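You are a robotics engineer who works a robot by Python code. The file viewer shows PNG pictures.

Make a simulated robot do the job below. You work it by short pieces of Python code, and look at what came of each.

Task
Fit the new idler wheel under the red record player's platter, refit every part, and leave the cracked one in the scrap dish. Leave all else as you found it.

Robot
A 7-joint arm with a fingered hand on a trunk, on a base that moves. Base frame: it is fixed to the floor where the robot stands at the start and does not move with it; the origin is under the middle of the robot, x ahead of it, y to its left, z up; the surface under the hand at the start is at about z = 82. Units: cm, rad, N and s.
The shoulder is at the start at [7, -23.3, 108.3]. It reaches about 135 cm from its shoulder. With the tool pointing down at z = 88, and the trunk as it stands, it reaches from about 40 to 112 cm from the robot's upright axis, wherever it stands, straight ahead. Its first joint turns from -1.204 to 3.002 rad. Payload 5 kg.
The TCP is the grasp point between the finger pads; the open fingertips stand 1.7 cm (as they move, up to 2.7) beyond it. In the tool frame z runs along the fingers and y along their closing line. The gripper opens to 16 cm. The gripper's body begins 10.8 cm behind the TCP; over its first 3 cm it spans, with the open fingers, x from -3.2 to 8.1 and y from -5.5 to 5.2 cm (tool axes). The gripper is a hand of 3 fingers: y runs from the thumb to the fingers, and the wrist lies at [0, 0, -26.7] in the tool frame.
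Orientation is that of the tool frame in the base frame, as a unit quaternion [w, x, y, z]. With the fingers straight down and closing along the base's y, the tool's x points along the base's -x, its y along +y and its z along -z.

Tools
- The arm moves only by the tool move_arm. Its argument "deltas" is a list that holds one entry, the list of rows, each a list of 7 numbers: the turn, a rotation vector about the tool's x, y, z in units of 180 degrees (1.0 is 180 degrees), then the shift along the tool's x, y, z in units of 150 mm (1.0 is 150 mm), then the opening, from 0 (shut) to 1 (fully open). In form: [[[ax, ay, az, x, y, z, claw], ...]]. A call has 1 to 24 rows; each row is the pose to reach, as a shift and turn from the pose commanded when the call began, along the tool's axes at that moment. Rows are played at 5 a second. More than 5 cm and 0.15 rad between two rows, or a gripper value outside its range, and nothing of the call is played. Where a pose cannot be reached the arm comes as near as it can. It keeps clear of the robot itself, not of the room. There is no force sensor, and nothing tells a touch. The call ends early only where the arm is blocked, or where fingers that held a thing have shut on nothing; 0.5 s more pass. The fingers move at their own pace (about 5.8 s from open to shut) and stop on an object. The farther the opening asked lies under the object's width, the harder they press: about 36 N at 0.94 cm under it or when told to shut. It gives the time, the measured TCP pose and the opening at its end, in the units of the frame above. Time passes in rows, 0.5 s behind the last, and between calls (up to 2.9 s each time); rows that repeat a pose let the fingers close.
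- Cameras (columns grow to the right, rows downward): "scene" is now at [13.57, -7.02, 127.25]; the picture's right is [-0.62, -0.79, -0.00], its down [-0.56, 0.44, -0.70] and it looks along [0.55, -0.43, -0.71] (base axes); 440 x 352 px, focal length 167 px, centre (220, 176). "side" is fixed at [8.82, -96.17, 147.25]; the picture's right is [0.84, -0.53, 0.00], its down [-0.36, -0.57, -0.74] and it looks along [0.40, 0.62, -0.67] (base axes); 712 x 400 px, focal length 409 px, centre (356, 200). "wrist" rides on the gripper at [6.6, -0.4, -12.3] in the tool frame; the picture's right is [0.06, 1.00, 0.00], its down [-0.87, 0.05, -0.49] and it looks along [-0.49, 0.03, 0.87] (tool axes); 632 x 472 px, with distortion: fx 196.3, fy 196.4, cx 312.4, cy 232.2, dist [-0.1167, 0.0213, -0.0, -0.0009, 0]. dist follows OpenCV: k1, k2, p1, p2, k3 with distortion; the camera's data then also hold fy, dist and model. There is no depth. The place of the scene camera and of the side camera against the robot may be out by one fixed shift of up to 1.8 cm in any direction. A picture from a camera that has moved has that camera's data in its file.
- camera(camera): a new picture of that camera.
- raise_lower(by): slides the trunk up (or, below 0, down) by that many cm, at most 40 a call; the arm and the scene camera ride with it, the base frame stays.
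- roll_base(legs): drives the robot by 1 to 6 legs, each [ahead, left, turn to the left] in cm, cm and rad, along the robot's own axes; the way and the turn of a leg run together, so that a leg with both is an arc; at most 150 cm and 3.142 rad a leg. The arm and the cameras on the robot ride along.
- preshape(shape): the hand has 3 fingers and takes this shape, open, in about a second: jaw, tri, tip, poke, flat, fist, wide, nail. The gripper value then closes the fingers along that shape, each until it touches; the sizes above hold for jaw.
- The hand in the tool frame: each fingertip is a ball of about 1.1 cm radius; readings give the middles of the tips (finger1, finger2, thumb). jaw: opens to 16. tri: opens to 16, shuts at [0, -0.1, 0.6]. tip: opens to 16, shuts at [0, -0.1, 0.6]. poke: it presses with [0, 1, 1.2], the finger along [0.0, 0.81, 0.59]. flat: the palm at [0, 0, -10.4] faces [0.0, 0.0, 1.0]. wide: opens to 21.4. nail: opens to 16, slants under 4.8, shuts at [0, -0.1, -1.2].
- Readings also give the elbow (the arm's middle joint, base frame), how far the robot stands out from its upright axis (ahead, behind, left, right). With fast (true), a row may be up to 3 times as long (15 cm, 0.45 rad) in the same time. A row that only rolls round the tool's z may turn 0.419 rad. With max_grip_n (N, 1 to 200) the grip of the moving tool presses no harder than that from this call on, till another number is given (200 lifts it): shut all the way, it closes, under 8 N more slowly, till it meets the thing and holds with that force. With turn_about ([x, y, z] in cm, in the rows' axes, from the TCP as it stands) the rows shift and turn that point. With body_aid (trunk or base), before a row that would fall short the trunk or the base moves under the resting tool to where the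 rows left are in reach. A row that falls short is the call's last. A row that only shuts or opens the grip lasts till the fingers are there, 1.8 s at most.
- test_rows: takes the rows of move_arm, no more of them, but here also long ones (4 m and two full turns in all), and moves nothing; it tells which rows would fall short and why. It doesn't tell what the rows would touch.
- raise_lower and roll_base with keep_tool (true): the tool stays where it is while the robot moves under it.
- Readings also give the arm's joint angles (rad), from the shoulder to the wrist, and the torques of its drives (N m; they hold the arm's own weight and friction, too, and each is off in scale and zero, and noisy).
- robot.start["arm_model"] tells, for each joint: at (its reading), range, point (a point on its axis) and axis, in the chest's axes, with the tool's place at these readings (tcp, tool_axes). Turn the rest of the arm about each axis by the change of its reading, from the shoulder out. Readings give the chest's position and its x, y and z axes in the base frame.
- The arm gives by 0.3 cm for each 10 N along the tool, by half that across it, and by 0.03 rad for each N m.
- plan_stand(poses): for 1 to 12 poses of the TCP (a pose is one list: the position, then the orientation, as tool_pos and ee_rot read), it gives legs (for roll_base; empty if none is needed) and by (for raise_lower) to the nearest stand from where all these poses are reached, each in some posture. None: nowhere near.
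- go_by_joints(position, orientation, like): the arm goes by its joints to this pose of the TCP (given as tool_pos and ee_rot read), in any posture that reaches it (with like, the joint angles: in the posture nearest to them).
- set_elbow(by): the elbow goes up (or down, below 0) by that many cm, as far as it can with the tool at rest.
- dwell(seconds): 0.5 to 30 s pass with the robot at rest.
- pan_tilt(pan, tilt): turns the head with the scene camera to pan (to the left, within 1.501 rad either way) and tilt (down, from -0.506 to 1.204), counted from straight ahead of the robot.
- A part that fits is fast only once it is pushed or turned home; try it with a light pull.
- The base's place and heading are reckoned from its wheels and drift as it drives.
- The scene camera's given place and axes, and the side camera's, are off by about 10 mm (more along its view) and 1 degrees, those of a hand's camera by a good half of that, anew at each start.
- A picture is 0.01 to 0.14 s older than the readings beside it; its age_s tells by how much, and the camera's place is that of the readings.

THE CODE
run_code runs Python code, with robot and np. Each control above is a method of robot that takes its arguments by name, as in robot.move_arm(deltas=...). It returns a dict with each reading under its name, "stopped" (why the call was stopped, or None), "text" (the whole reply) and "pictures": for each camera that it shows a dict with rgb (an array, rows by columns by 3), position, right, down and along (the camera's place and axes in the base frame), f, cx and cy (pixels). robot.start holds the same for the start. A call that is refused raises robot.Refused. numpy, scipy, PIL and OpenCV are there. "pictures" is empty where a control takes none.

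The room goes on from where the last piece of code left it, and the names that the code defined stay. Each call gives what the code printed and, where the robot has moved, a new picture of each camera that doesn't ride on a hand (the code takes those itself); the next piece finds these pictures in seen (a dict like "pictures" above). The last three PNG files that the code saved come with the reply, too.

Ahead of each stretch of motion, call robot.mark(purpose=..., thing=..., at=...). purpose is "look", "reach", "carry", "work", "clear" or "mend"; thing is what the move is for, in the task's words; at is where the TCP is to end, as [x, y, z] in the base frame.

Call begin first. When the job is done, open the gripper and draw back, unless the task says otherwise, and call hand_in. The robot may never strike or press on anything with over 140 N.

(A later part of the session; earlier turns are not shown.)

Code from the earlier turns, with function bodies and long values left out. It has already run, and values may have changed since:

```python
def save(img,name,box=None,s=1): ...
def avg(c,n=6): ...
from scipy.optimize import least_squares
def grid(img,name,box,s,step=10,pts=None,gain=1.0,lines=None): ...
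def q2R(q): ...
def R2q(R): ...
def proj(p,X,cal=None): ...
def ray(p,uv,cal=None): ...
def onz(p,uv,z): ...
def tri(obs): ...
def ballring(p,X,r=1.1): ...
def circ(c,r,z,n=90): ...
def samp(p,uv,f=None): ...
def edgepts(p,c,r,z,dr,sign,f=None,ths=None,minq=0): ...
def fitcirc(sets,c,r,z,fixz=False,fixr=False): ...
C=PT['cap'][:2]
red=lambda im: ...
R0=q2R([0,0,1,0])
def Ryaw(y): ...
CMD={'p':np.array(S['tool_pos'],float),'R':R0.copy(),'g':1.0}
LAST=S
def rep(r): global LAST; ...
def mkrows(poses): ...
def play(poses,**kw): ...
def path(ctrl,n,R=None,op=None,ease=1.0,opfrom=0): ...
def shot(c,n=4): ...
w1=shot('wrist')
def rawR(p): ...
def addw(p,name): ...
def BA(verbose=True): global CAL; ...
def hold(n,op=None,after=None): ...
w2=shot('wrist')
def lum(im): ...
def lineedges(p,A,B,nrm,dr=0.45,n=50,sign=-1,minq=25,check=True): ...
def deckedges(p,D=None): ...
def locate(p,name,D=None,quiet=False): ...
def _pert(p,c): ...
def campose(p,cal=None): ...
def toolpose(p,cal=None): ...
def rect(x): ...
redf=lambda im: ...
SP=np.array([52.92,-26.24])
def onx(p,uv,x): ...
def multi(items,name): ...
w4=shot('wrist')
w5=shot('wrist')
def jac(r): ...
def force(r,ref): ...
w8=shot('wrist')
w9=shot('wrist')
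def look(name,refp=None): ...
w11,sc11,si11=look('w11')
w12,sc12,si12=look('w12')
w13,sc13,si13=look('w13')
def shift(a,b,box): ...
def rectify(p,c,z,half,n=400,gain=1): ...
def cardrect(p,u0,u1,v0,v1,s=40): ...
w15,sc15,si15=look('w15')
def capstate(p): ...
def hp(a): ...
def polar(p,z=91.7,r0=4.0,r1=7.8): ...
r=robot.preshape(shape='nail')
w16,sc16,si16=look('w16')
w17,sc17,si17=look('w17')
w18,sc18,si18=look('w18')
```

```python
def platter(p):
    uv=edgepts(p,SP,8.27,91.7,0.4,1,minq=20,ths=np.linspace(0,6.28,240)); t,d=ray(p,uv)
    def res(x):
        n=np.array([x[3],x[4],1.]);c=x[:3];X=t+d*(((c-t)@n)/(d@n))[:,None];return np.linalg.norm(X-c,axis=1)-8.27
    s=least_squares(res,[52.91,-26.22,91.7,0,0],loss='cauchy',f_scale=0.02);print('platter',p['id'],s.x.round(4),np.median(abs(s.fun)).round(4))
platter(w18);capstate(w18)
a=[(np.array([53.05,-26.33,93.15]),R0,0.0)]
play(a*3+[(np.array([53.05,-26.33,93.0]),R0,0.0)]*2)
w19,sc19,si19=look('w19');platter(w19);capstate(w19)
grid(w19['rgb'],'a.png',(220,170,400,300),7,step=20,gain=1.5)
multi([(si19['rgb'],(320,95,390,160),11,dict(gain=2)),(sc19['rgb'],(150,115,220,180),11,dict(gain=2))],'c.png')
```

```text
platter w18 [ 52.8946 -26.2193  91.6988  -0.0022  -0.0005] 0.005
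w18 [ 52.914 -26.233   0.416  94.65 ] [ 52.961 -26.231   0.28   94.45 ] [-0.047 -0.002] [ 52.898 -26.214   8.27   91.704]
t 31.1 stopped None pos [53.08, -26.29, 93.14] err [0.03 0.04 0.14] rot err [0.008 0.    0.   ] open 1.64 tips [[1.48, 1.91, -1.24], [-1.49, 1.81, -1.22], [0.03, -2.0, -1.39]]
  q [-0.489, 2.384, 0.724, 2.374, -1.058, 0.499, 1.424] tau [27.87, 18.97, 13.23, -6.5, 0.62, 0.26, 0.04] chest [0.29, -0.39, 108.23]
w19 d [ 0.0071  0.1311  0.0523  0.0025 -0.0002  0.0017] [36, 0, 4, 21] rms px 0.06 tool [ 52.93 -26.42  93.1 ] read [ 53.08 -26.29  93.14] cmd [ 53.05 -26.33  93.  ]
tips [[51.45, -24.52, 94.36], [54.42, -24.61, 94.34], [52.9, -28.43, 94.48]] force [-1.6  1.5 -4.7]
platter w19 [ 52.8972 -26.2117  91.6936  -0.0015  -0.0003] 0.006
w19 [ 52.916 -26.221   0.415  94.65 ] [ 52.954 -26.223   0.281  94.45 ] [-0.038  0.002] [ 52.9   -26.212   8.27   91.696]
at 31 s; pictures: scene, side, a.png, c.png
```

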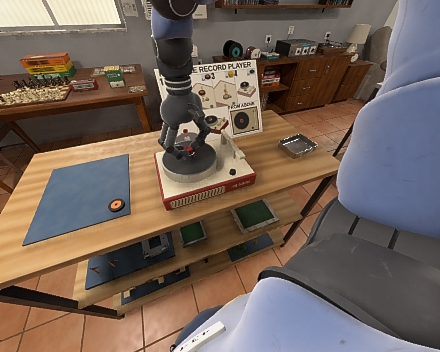

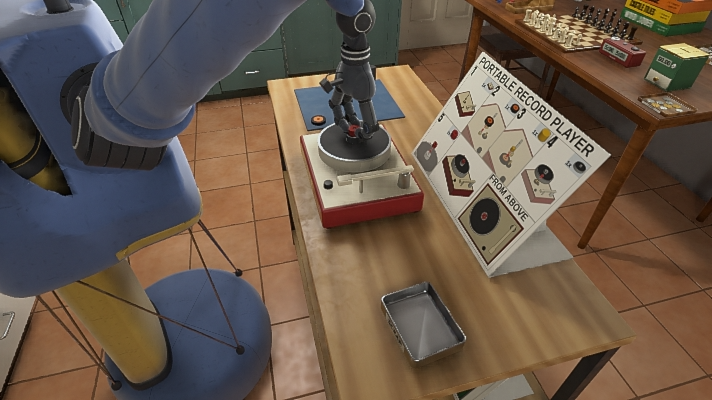

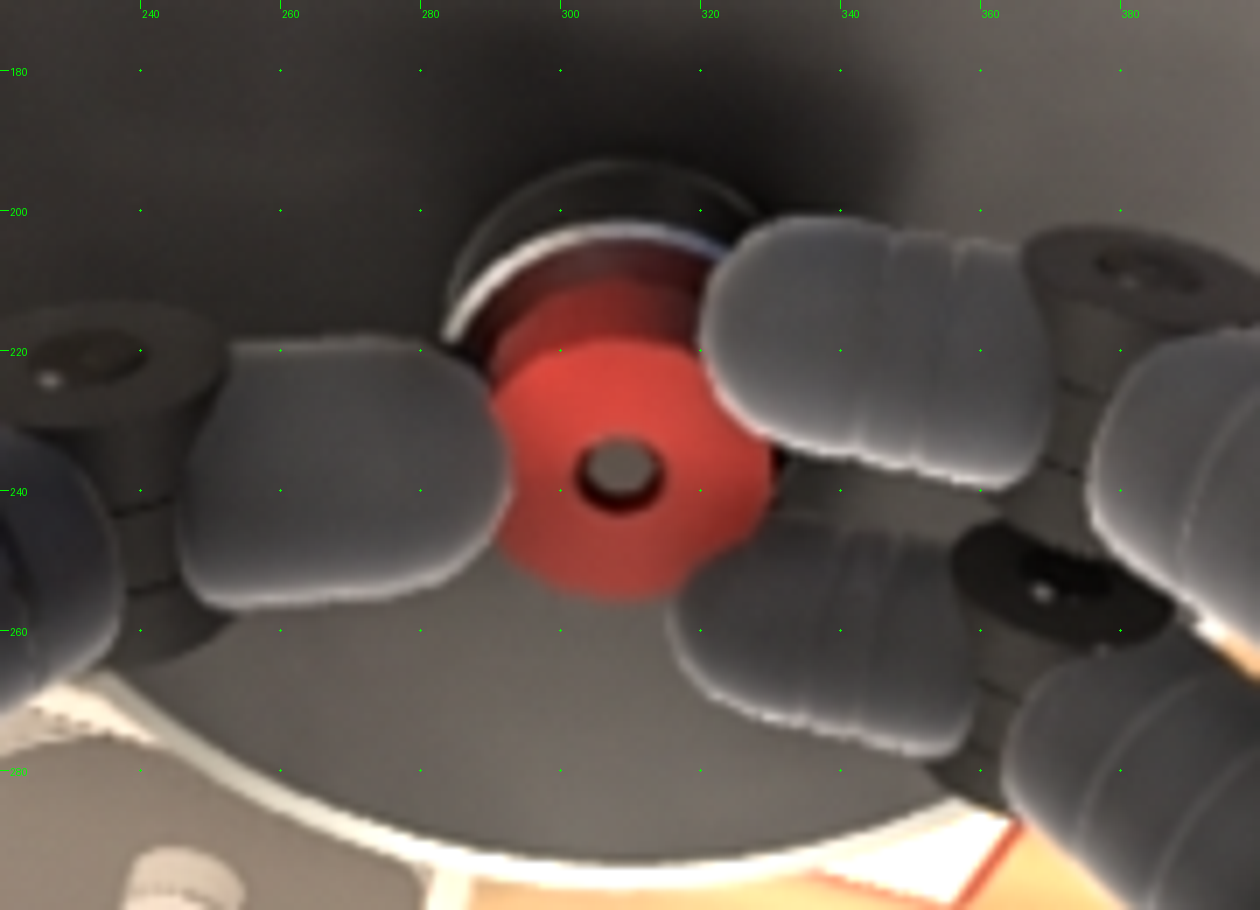

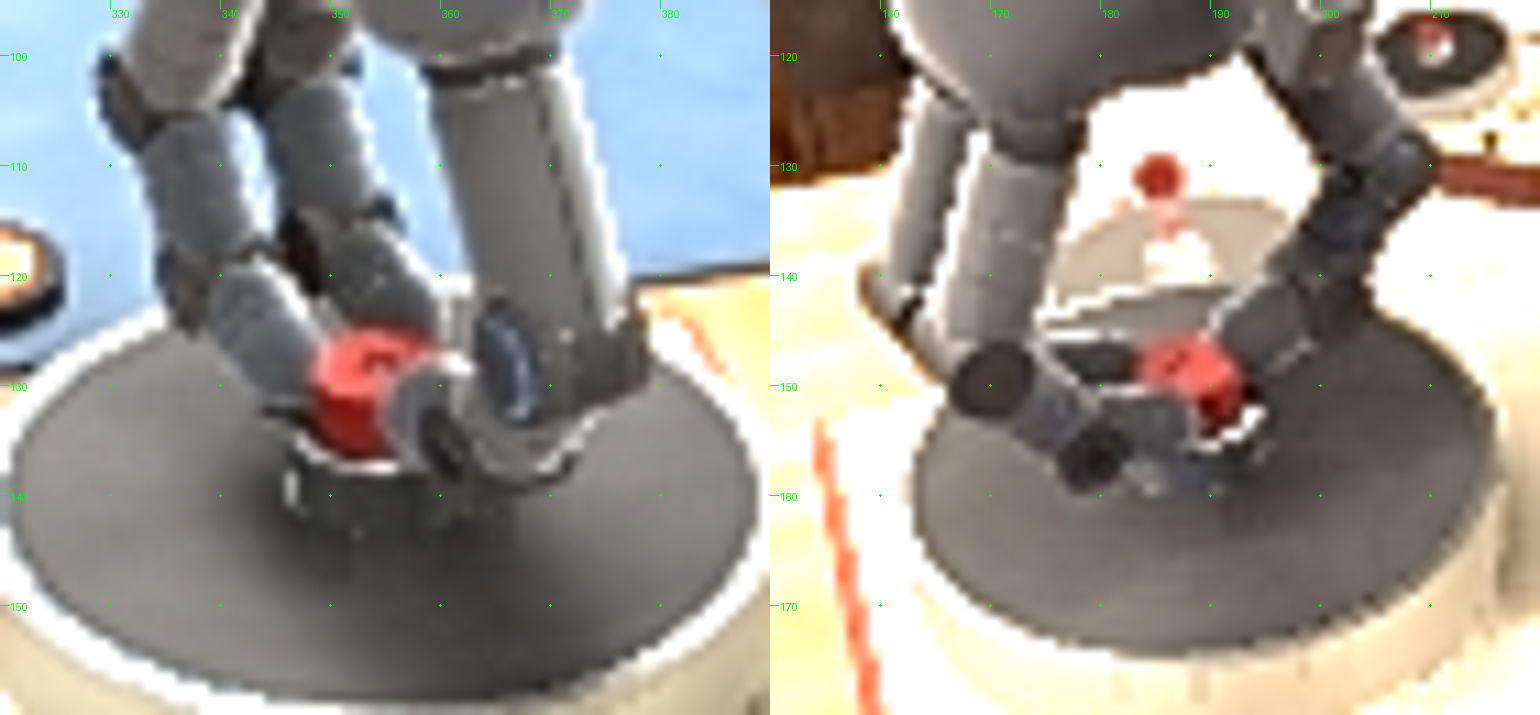

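```python
robot.mark(purpose='work',thing='red cap: pull it off the spindle',at=[53.05,-26.35,94.15])
play([(np.array([53.05,-26.35,94.15]),R0,0.0)])
w20,sc20,si20=look('w20');platter(w20)
try: capstate(w20)
except Exception as e: print(e)
grid(w20['rgb'],'a.png',(220,170,400,300),7,step=20,gain=1.5)
multi([(si20['rgb'],(320,95,390,160),11,dict(gain=2)),(sc20['rgb'],(150,115,220,180),11,dict(gain=2))],'c.png')
```

```text
t 31.8 stopped None pos [52.9, -26.42, 93.31] err [-0.15 -0.07 -0.84] rot err [0.006 0.002 0.   ] open 1.33 tips [[1.5, 1.94, -1.19], [-1.52, 1.84, -1.07], [0.07, -1.9, -1.33]]
  q [-0.48, 2.386, 0.724, 2.374, -1.061, 0.51, 1.424] tau [39.47, 20.23, 21.22, -11.58, 0.6, 0.85, 0.02] chest [0.48, -0.55, 108.25]
w20 d [-0.006   0.0045 -0.0975  0.0015  0.0002  0.0014] [37, 0, 4, 21] rms px 0.07 tool [ 52.92 -26.49  93.31] read [ 52.9  -26.42  93.31] cmd [ 53.05 -26.35  94.15]
tips [[51.42, -24.55, 94.51], [54.44, -24.65, 94.38], [52.85, -28.4, 94.62]] force [-4.   1.9 21.5]
platter w20 [ 52.8931 -26.19    91.684   -0.0026   0.0012] 0.0061
w20 [ 52.904 -26.204   0.415  94.65 ] [ 52.944 -26.204   0.285  94.45 ] [-0.04  0.  ] [ 52.901 -26.193   8.27   91.696]
at 32 s; pictures: scene, side, a.png, c.png
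```

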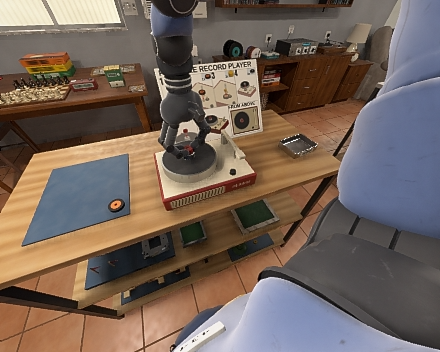

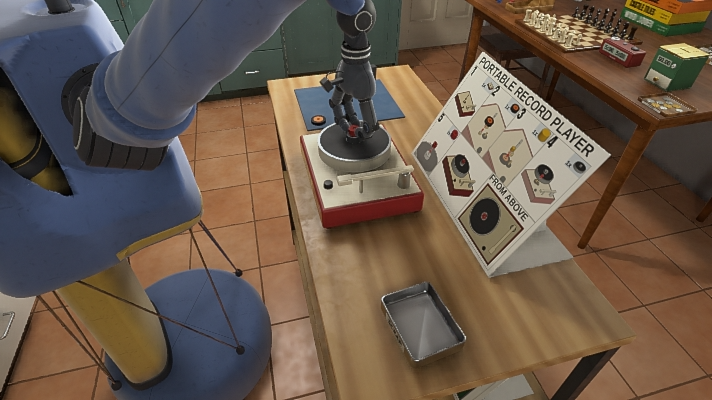

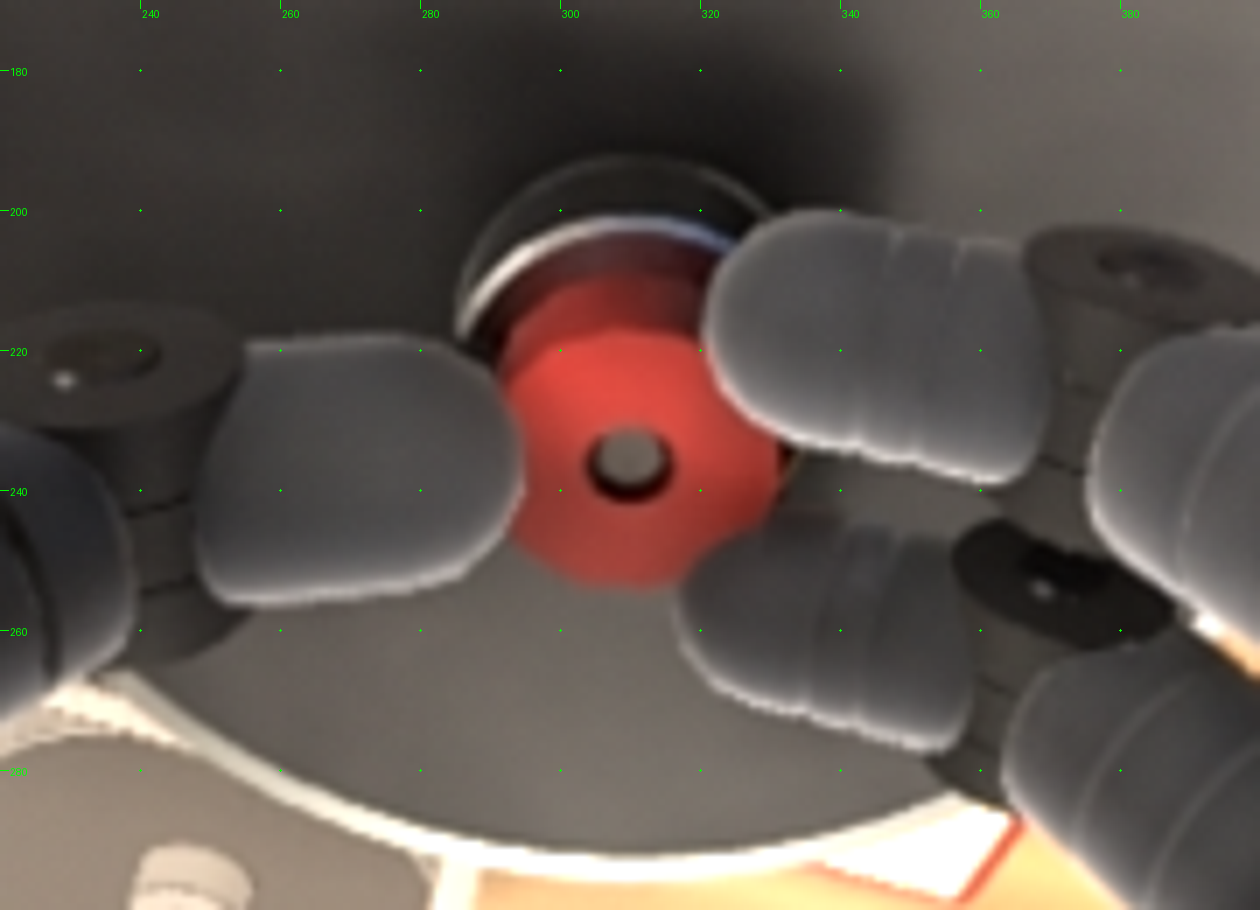

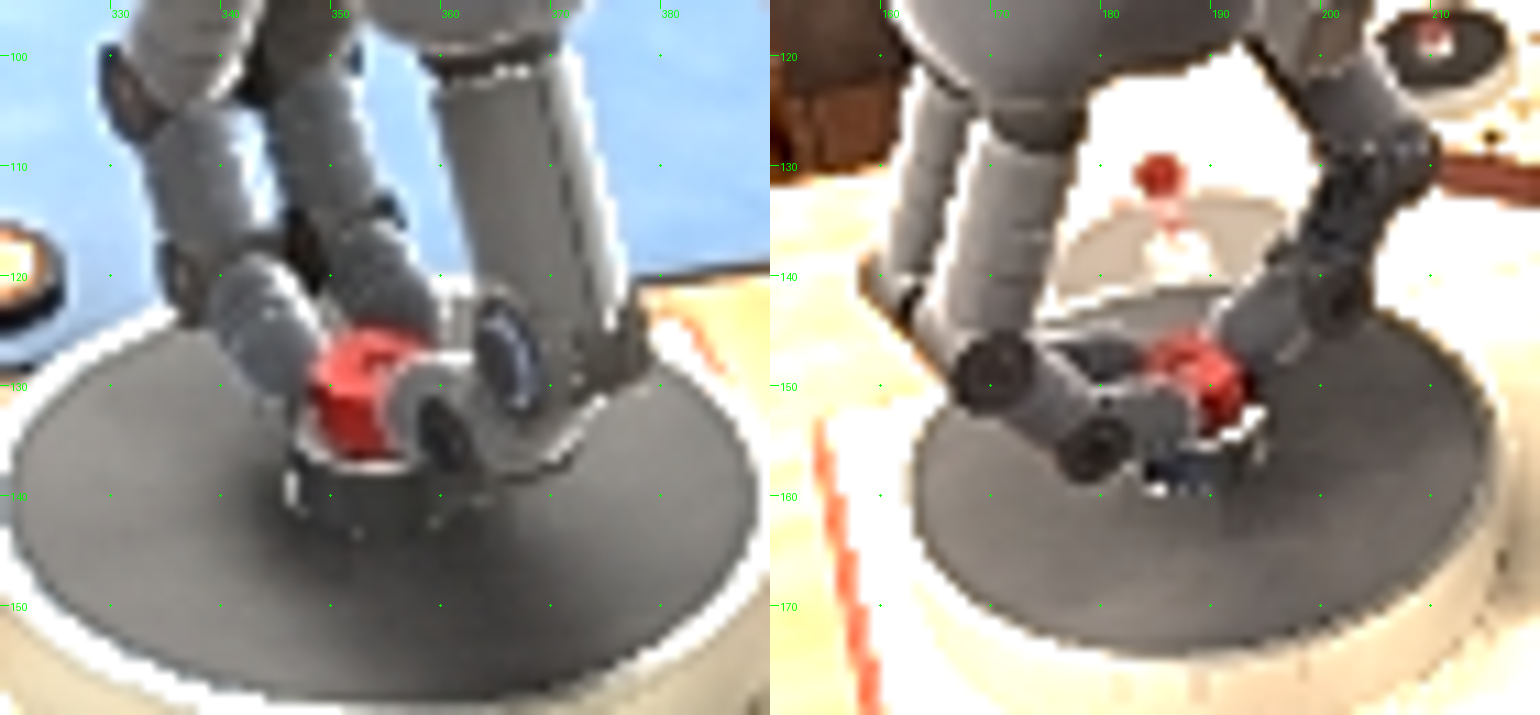

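```python
play([(np.array([53.08,-26.35,95.1]),R0,0.0)])
w21,sc21,si21=look('w21');platter(w21)
try: capstate(w21)
except Exception as e: print(e)
grid(w21['rgb'],'a.png',(220,170,400,300),7,step=20,gain=1.5)
multi([(si21['rgb'],(320,95,390,160),11,dict(gain=2)),(sc21['rgb'],(150,115,220,180),11,dict(gain=2))],'c.png')
```

```text
t 32.4 stopped None pos [52.84, -26.31, 94.38] err [-0.24  0.04 -0.72] rot err [ 0.002 -0.002  0.   ] open 1.01 tips [[1.51, 1.74, -1.08], [-1.54, 1.71, -0.96], [0.06, -1.92, -1.16]]
  q [-0.466, 2.393, 0.73, 2.368, -1.066, 0.529, 1.421] tau [40.54, 19.77, 22.54, -15.86, 0.76, -0.81, 0.01] chest [0.35, -0.47, 108.31]
w21 d [ 0.014   0.1749  0.0171  0.0011 -0.0007 -0.    ] [39, 2, 8, 22] rms px 0.19 tool [ 52.88 -26.39  94.36] read [ 52.84 -26.31  94.38] cmd [ 53.08 -26.35  95.1 ]
tips [[51.37, -24.66, 95.44], [54.42, -24.68, 95.32], [52.82, -28.31, 95.51]] force [ 2.3  1.6 23.5]
platter w21 [ 52.9012 -26.1987  91.6924  -0.002    0.0009] 0.0076
w21 [ 52.917 -26.213   0.421  94.65 ] [ 52.951 -26.213   0.283  94.45 ] [-0.034  0.   ] [ 52.906 -26.202   8.27   91.701]
at 32 s; pictures: scene, side, a.png, c.png
```

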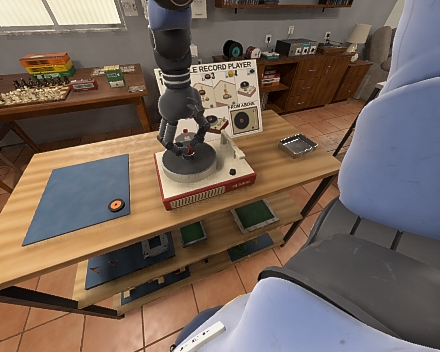

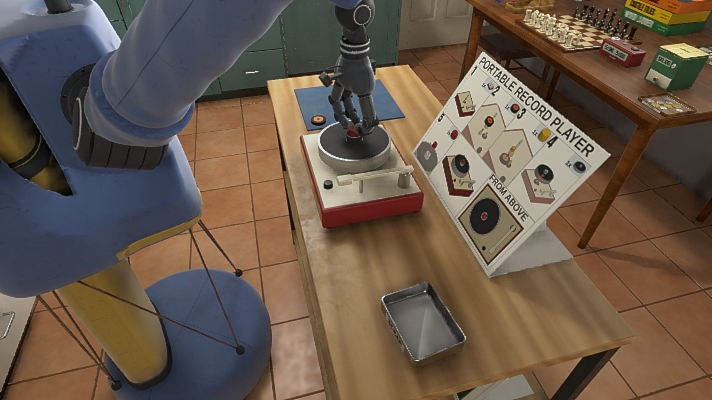

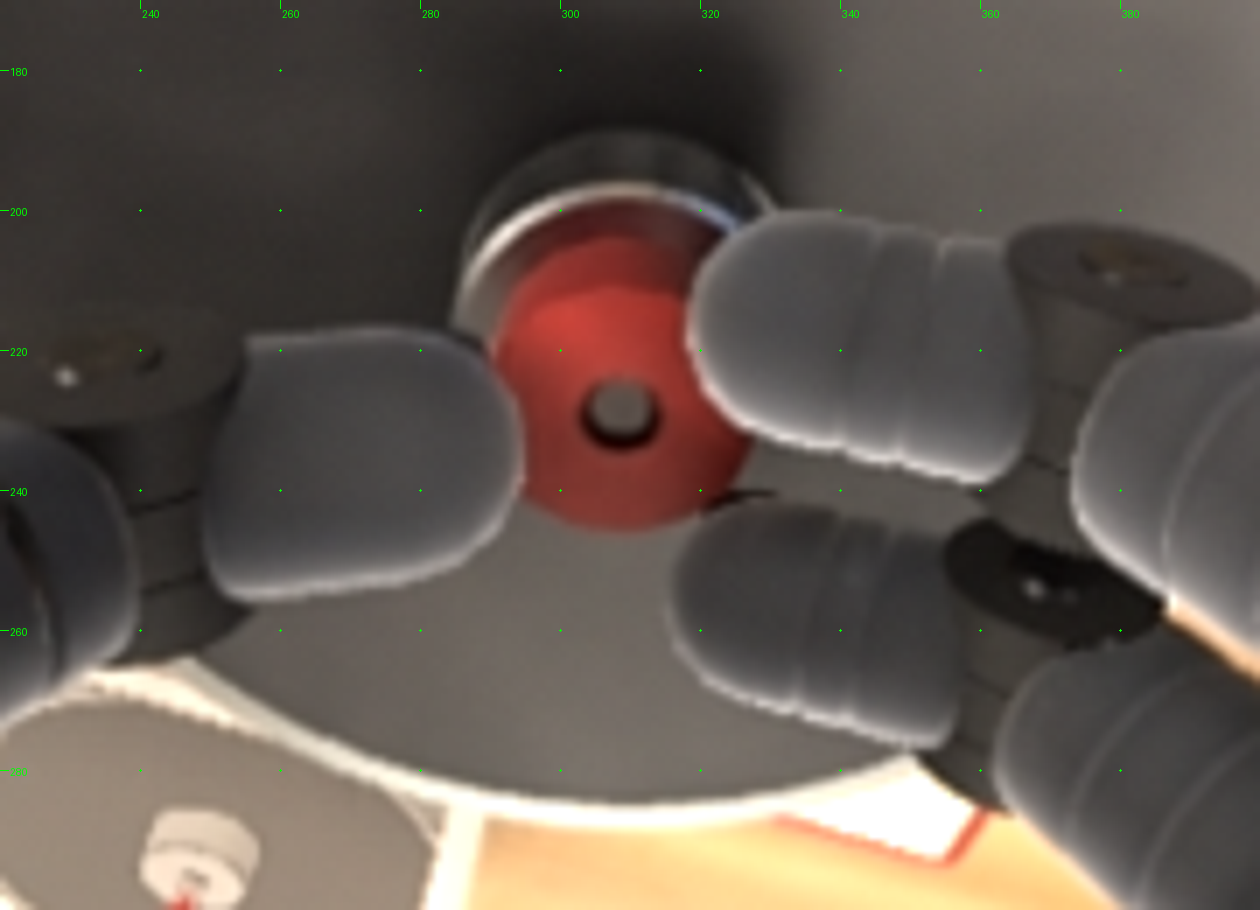

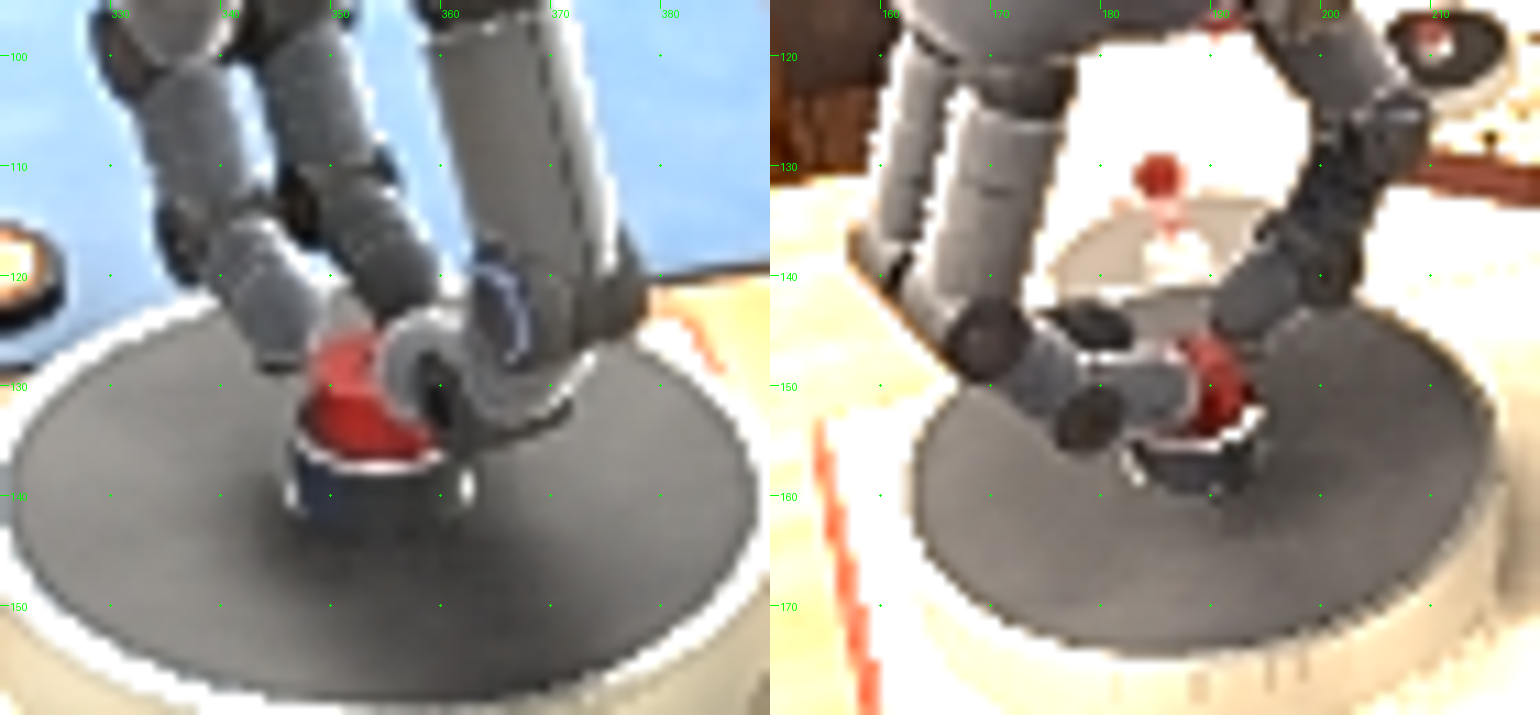

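```python
play([(np.array([53.08,-26.35,96.0]),R0,0.0)])
if LAST['stopped']: CMD['p']=np.array(LAST['tool_pos']);CMD['R']=q2R(LAST['ee_rot'])
w22,sc22,si22=look('w22');platter(w22)
try: capstate(w22)
except Exception as e: print(e)
grid(w22['rgb'],'a.png',(220,170,400,300),7,step=20,gain=1.5)
multi([(si22['rgb'],(320,95,390,160),11,dict(gain=2)),(sc22['rgb'],(150,115,220,180),11,dict(gain=2))],'c.png')
for p in (si20,si21,si22): print(shift(si19,p,(315,175,365,232)),shift(si19,p,(385,162,428,215)),shift(si19,p,(295,128,318,160)))
```

```text
t 33.2 stopped stopped in row 1: the held thing left the tool; the commanded pose is now the measured one pos [52.97, -26.36, 95.98] err [-0.11 -0.01 -0.02] rot err [ 0.004 -0.002 -0.002] open 0.03 tips [[1.58, 0.8, -1.14], [-1.49, 0.68, -1.16], [-0.11, -0.78, -1.41]]
  q [-0.443, 2.393, 0.733, 2.354, -1.077, 0.56, 1.412] tau [29.88, 20.07, 13.54, -8.04, 0.3, -0.3, -0.01] chest [0.3, -0.42, 108.33]
time: 33.2
tool_pos: [52.97, -26.36, 95.98]
ee_rot: [0.001, 0.001, 1.0, 0.002]
opening: 0.03
shape: nail
fingertips: [[1.58, 0.8, -1.14], [-1.49, 0.68, -1.16], [-0.11, -0.78, -1.41]]
joint angles: [-0.443, 2.393, 0.733, 2.354, -1.077, 0.56, 1.412]
joint torques: [29.88, 20.07, 13.54, -8.04, 0.3, -0.3, -0.01]
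elbow: [28.05, -59.66, 145.96]
joints allow a turn about the tool's z of: [1.571, -4.363]
trunk travel left (down, up): [-47.4, 46.6]
robot x, y, heading: [-0.02, -0.22, 0.001]
stands out: [58.8, 28.0, 28.0, 70.1]
chest position: [0.3, -0.42, 108.33]
chest axes: [[1.0, 0.0001, -0.0032], [-0.0001, 1.0, 0.0044], [0.0032, -0.0044, 1.0]]
head pan, tilt: [-0.667, 0.789]
stopped in row 1: the held thing left the tool; the commanded pose is now the measured one
w22 d [-0.0325  0.0508  0.0019 -0.      0.0001  0.0015] [43, 3, 8, 20] rms px 0.16 tool [ 53.   -26.42  95.89] read [ 52.97 -26.36  95.98] cmd [ 52.97 -26.36  95.98]
tips [[51.42, -25.62, 97.03], [54.49, -25.74, 97.05], [53.11, -27.2, 97.3]] force [ 0.3  0.2 -2.2]
platter w22 [ 52.9017 -26.2068  91.6974  -0.0024  -0.0028] 0.0071
index 0 is out of bounds for axis 1 with size 0
(array([0.01 , 0.002], dtype=float32), 1.0) (array([0.003, 0.002], dtype=float32), 1.0) (array([-0.   ,  0.004], dtype=float32), 1.0)
(array([-0.017,  0.018], dtype=float32), 0.997) (array([-0.024,  0.004], dtype=float32), 0.996) (array([-0.037,  0.011], dtype=float32), 0.996)
(array([-0.027,  0.008], dtype=float32), 0.993) (array([0.017, 0.02 ], dtype=float32), 0.99) (array([-0.032,  0.011], dtype=float32), 0.998)
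at 33 s; pictures: scene, side, a.png, c.png
```

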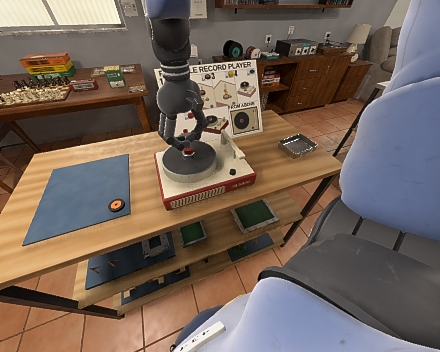

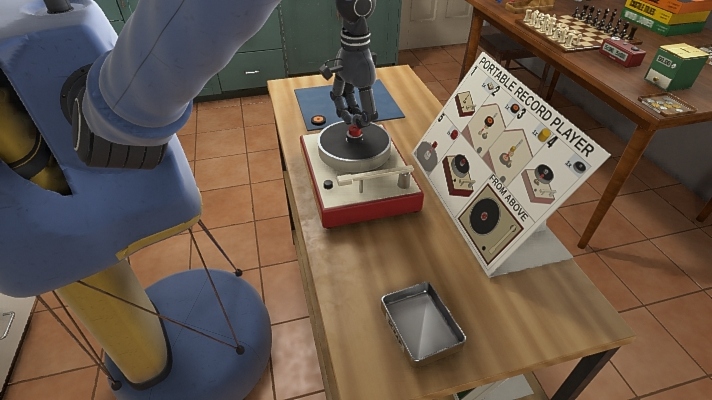

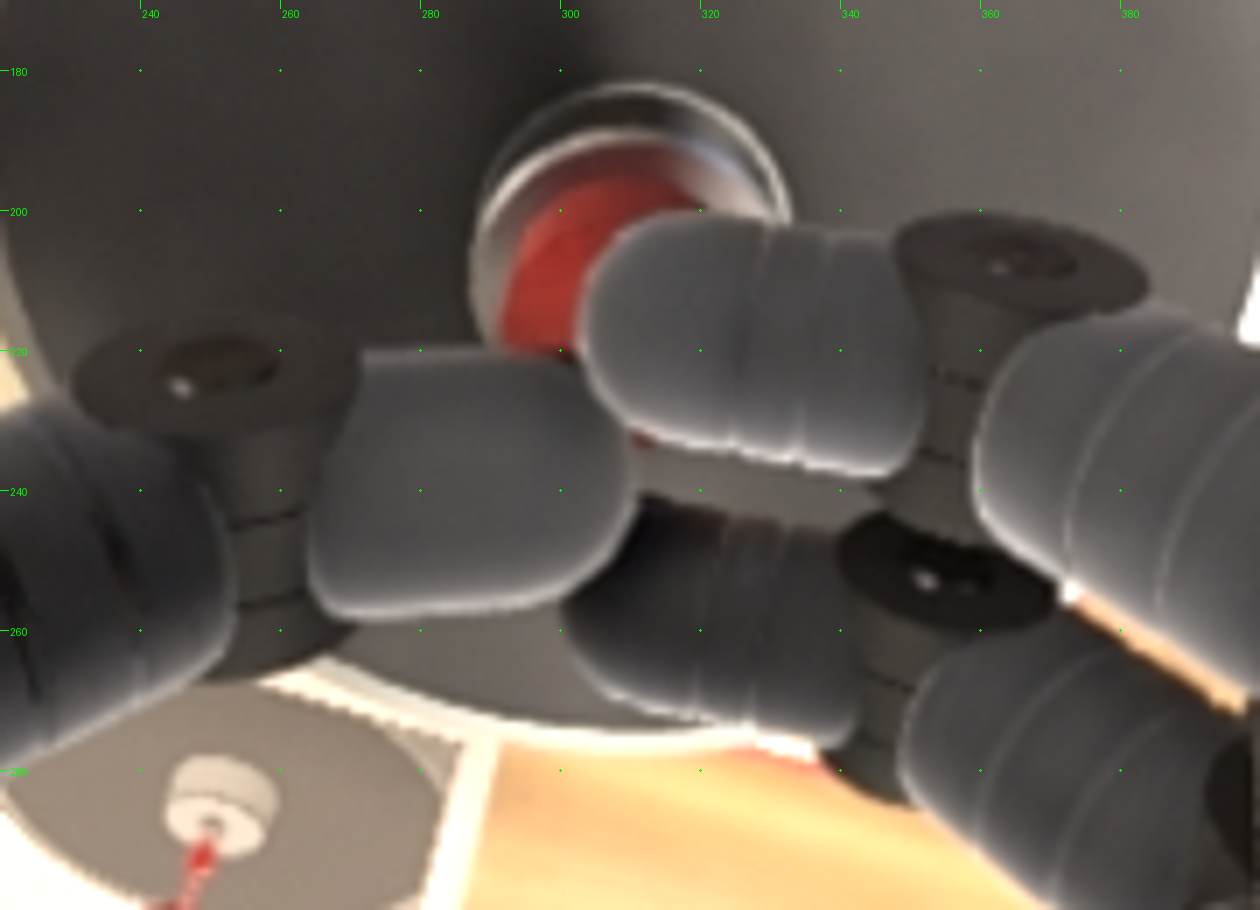

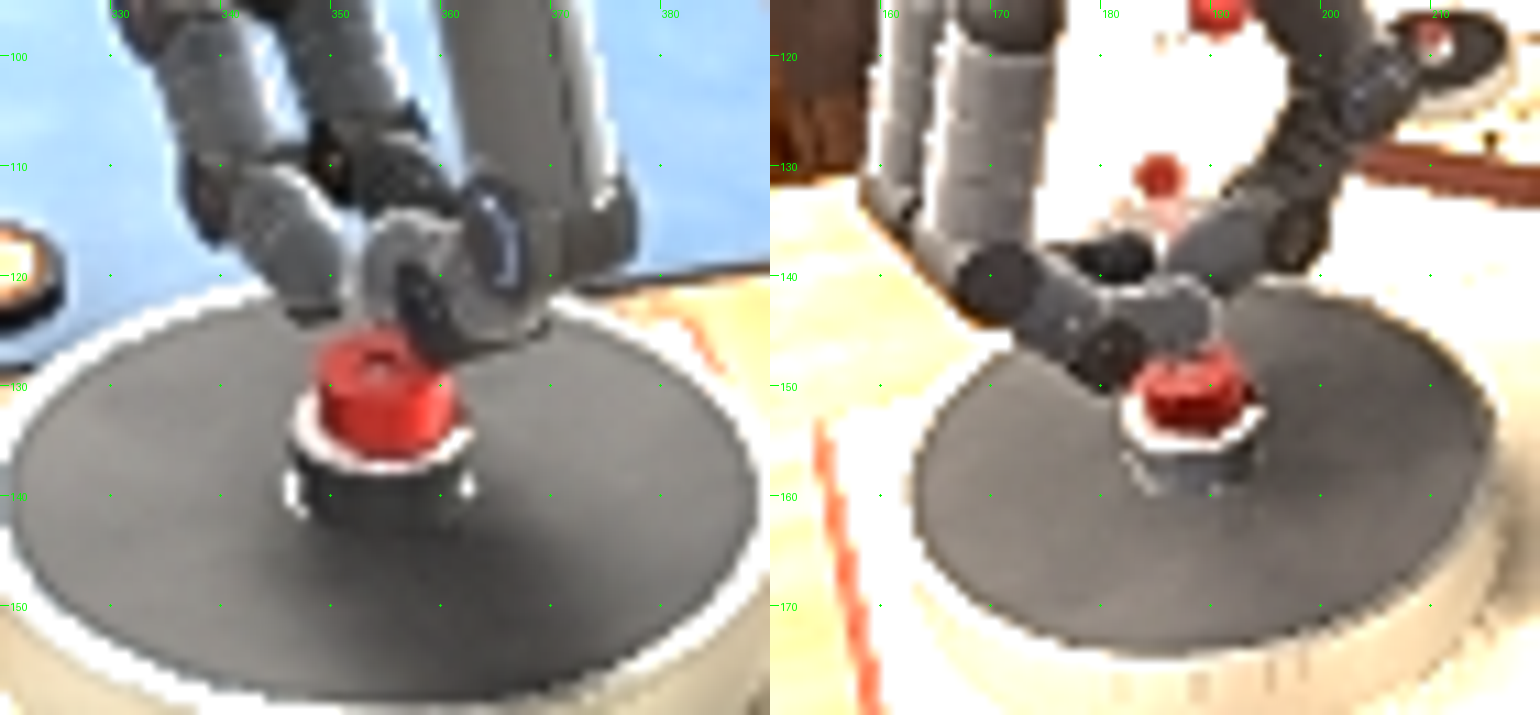

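```python
import matplotlib; matplotlib.use('Agg'); import matplotlib.pyplot as plt
```

```text
Traceback (most recent call last):
  File "code37", line 2, in <module>
    import matplotlib; matplotlib.use('Agg'); import matplotlib.pyplot as plt
    ^^^^^^^^^^^^^^^^^
ModuleNotFoundError: No module named 'matplotlib'
at 33 s; pictures: none, as the robot has not moved
```

```python
def facets(p,z=94.65,ns=(12,14,16,18,20,24)):
    h=fitcirc([(p,edgepts(p,SP,0.42,z,0.2,1,redf,minq=20))],C,.42,z,fixz=True)[0]
    out=[]
    uv=edgepts(p,h,1.39,z,0.2,-1,redf,ths=np.linspace(0,2*np.pi,360,endpoint=False),minq=20)
    X=onz(p,uv,z)[:,:2]-h[:2]; r=np.hypot(*X.T); th=np.arctan2(X[:,1],X[:,0]); k=abs(r-1.39)<0.06; r=r[k];th=th[k]
    for n in ns:
        A=np.c_[np.cos(n*th),np.sin(n*th),np.ones_like(th),*[f(m*th) for m in (1,2,3,4) for f in (np.cos,np.sin)]]
        x=np.linalg.lstsq(A,r,rcond=None)[0]; out.append((n,round(np.hypot(x[0],x[1]),4),round(np.degrees(np.arctan2(x[1],x[0]))/n,1)))
    print(p['id'],len(r),[(a,float(b),float(c)) for a,b,c in out])
for p in (w1,w2,w4,w5,w8,w9,w11,w12,w13,w15,w16,w18,w19,w20): facets(p)
```

```text
w1 257 [(12, 0.0053, 4.0), (14, 0.0132, 10.7), (16, 0.0069, 7.7), (18, 0.0054, -2.4), (20, 0.0014, -8.8), (24, 0.0034, 2.7)]
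w2 265 [(12, 0.0062, 11.2), (14, 0.0052, 5.5), (16, 0.0059, 5.1), (18, 0.0021, -9.2), (20, 0.0051, -6.8), (24, 0.0019, -7.2)]
w4 339 [(12, 0.001, -4.0), (14, 0.0099, 6.5), (16, 0.0017, 10.2), (18, 0.0014, -9.9), (20, 0.0019, -1.4), (24, 0.0017, 5.8)]
w5 338 [(12, 0.0046, 13.5), (14, 0.0064, 6.6), (16, 0.0049, 9.3), (18, 0.0026, -9.1), (20, 0.0011, -1.9), (24, 0.0019, 6.3)]
w8 198 [(12, 0.0101, -11.4), (14, 0.0089, 5.0), (16, 0.0137, 9.1), (18, 0.0025, -6.0), (20, 0.0018, 3.7), (24, 0.0016, -2.9)]
w9 180 [(12, 0.0036, -10.1), (14, 0.0026, 8.1), (16, 0.0159, 7.3), (18, 0.0037, -5.2), (20, 0.0034, -2.0), (24, 0.0043, 3.8)]
w11 264 [(12, 0.0012, 9.9), (14, 0.011, 7.6), (16, 0.0079, 9.5), (18, 0.0013, -2.4), (20, 0.0061, -2.8), (24, 0.0028, -4.5)]
w12 214 [(12, 0.0032, -7.5), (14, 0.0122, 10.6), (16, 0.0012, -6.1), (18, 0.0026, -7.4), (20, 0.0031, 3.2), (24, 0.0013, 6.6)]
w13 243 [(12, 0.0033, -8.3), (14, 0.0111, 9.8), (16, 0.0049, -8.1), (18, 0.0015, -1.7), (20, 0.0038, 5.1), (24, 0.0018, -2.2)]
w15 265 [(12, 0.0066, 9.4), (14, 0.0078, 11.6), (16, 0.0037, 3.6), (18, 0.0039, -6.3), (20, 0.0017, -0.1), (24, 0.0024, 6.7)]
w16 282 [(12, 0.0075, 12.2), (14, 0.0073, 12.2), (16, 0.0063, 4.5), (18, 0.0045, -5.9), (20, 0.0031, 3.0), (24, 0.0011, 1.3)]
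w18 345 [(12, 0.0038, -11.1), (14, 0.0102, 8.3), (16, 0.0019, 6.7), (18, 0.0004, -1.4), (20, 0.0025, 8.5), (24, 0.0014, 6.1)]
w19 243 [(12, 0.0018, -13.5), (14, 0.006, 7.5), (16, 0.0052, 5.1), (18, 0.0033, -5.8), (20, 0.002, -3.2), (24, 0.0072, -2.7)]
w20 224 [(12, 0.0085, -10.7), (14, 0.0064, 8.7), (16, 0.0059, 7.9), (18, 0.0087, -9.7), (20, 0.0025, -2.1), (24, 0.0051, -7.4)]
at 33 s; pictures: none, as the robot has not moved
```

```python
robot.mark(purpose='reach',thing='platter, by its rim',at=[52.95,-26.2,89.5])
play(path([[52.92,-26.15,97.8]],3,R=R0,op=4.0))
r=robot.preshape(shape='wide');CMD['g']=1.0;rep(r)
w23,sc23,si23=look('w23');platter(w23);capstate(w23)
grid(w23['rgb'],'a.png',(0,0,632,472),2,step=20,gain=1.2)
multi([(si23['rgb'],(290,40,430,200),5,dict(gain=1.5)),(sc23['rgb'],(120,60,260,220),5,dict(gain=1.3))],'c.png')
```

```text
t 34.3 stopped None pos [52.91, -26.09, 97.7] err [-0.01  0.06 -0.1 ] rot err [ 0.002 -0.002 -0.002] open 3.8 tips [[1.61, 3.06, -1.14], [-1.51, 3.02, -1.22], [0.05, -3.17, -1.23]]
  q [-0.417, 2.4, 0.742, 2.342, -1.086, 0.597, 1.405] tau [28.12, 19.7, 13.27, -10.05, 0.25, -0.19, -0.08] chest [0.34, -0.43, 108.3]
t 35.2 stopped None pos [52.9, -26.09, 97.7] err [-0.02  0.06 -0.1 ] rot err [ 0.002 -0.002 -0.002] open 21.31 tips [[1.5, 11.7, -1.17], [-1.44, 11.7, -1.09], [0.07, -11.79, -1.5]]
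  q [-0.417, 2.4, 0.742, 2.342, -1.086, 0.597, 1.405] tau [29.23, 18.99, 14.01, -9.55, 0.25, -0.31, -0.05] chest [0.34, -0.43, 108.31]
w23 d [-0.0632  0.0393  0.117   0.      0.0011  0.0009] [47, 6, 27, 36] rms px 0.21 tool [ 52.92 -26.17  97.7 ] read [ 52.9  -26.09  97.7 ] cmd [ 52.92 -26.15  97.8 ]
tips [[51.42, -14.47, 98.87], [54.36, -14.47, 98.79], [52.84, -37.96, 99.19]] force [ 0.5 -0.   0.2]
platter w23 [ 52.9097 -26.1887  91.6919   0.0001   0.0026] 0.0068
w23 [ 52.914 -26.205   0.427  94.65 ] [ 52.946 -26.214   0.275  94.45 ] [-0.032  0.009] [ 52.91  -26.195   8.27   91.695]
at 35 s; pictures: scene, side, a.png, c.png
```

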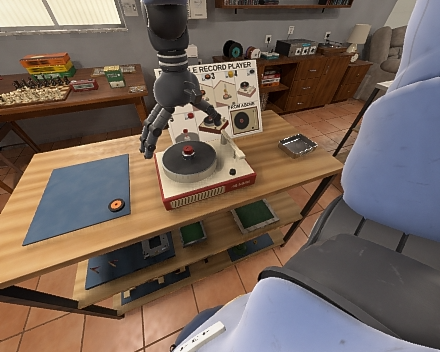

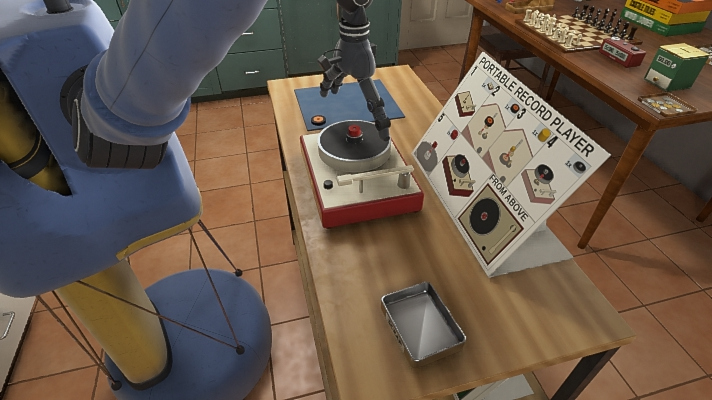

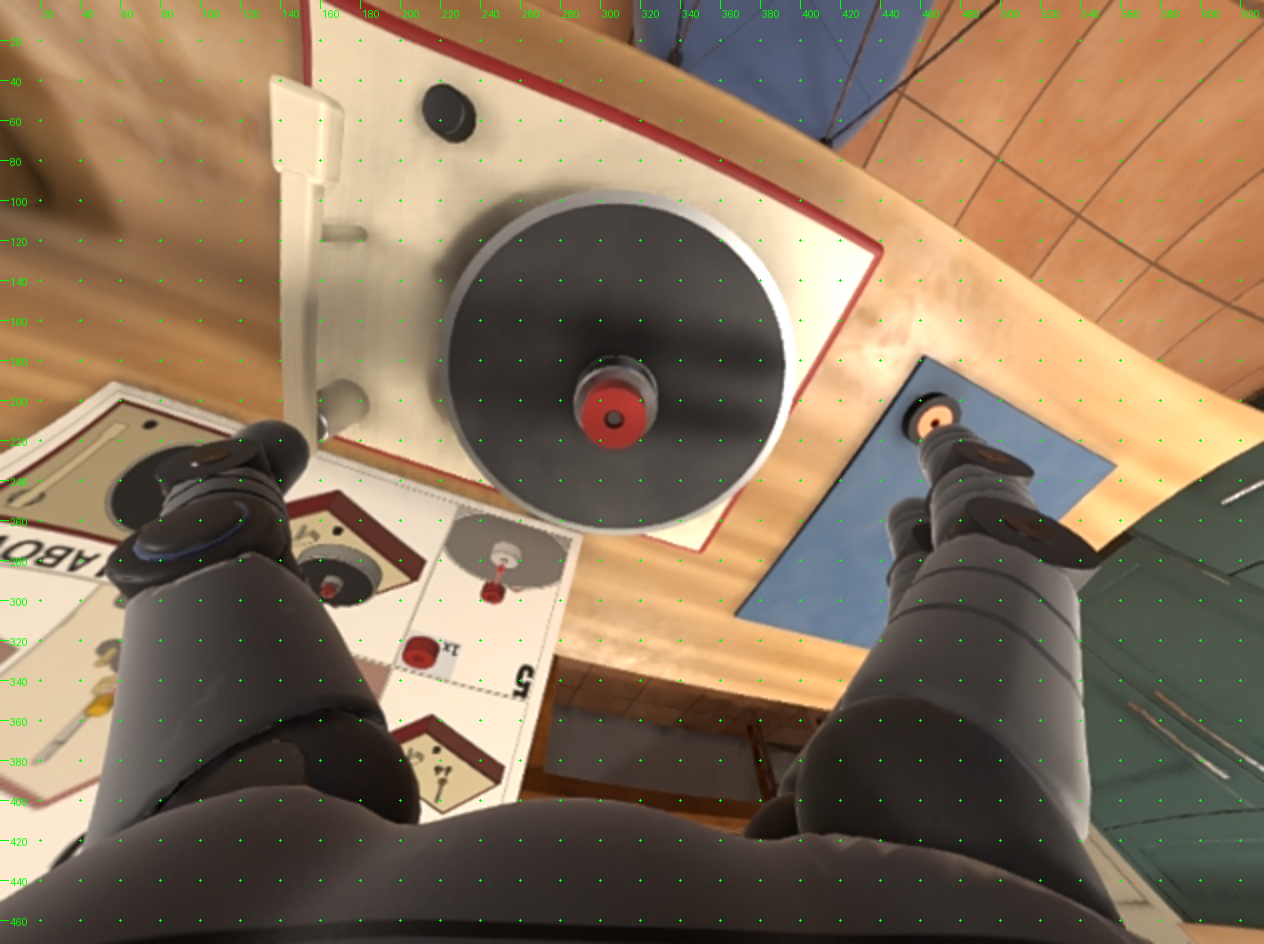

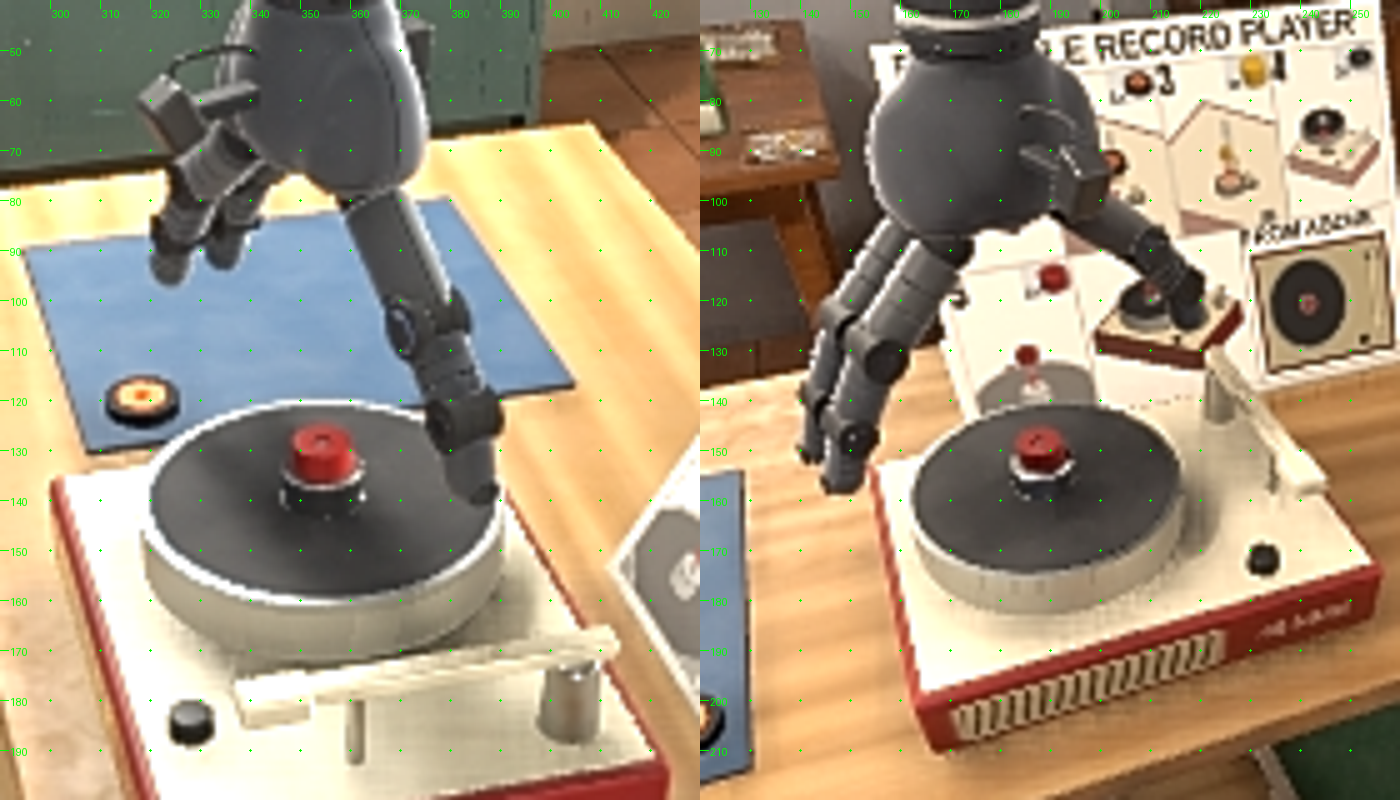

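```python
play(path([[53.0,-26.15,90.2]],8,op=0.9*16))
w24,sc24,si24=look('w24');platter(w24)
grid(w24['rgb'],'a.png',(0,0,632,472),2,step=20,gain=1.2)
multi([(si24['rgb'],(290,60,430,220),5,dict(gain=1.5)),(sc24['rgb'],(120,60,260,220),5,dict(gain=1.3))],'c.png')
uv=edgepts(w23,SP,8.8,91.55,0.25,-1,lambda im:im[...,2]-im[...,0],minq=8);print(fitcirc([(w23,uv)],SP,8.8,91.55,fixz=True))
```

```text
t 37.2 stopped None pos [53.18, -26.01, 90.1] err [ 0.18  0.14 -0.1 ] rot err [ 0.    -0.002 -0.002] open 19.32 tips [[1.52, 10.56, -0.35], [-1.52, 10.65, -0.44], [0.02, -10.86, -0.52]]
  q [-0.538, 2.4, 0.709, 2.386, -1.03, 0.436, 1.445] tau [30.28, 16.73, 14.04, -7.27, 0.26, -0.2, 0.12] chest [0.33, -0.53, 108.43]
w24 d [ 0.0438  0.0634 -0.0405  0.0022  0.0007  0.0003] [28, 27, 0, 18] rms px 0.08 tool [ 53.05 -26.15  90.12] read [ 53.18 -26.01  90.1 ] cmd [ 53.   -26.15  90.2 ]
tips [[51.54, -15.59, 90.47], [54.58, -15.5, 90.56], [53.02, -37.01, 90.64]] force [-0.3  0.1 -2. ]
platter w24 [ 52.9032 -26.1882  91.6872   0.0003  -0.0003] 0.0067
(array([ 52.918, -26.194,   8.823,  91.55 ]), 0.116)
at 37 s; pictures: scene, side, a.png, c.png
```

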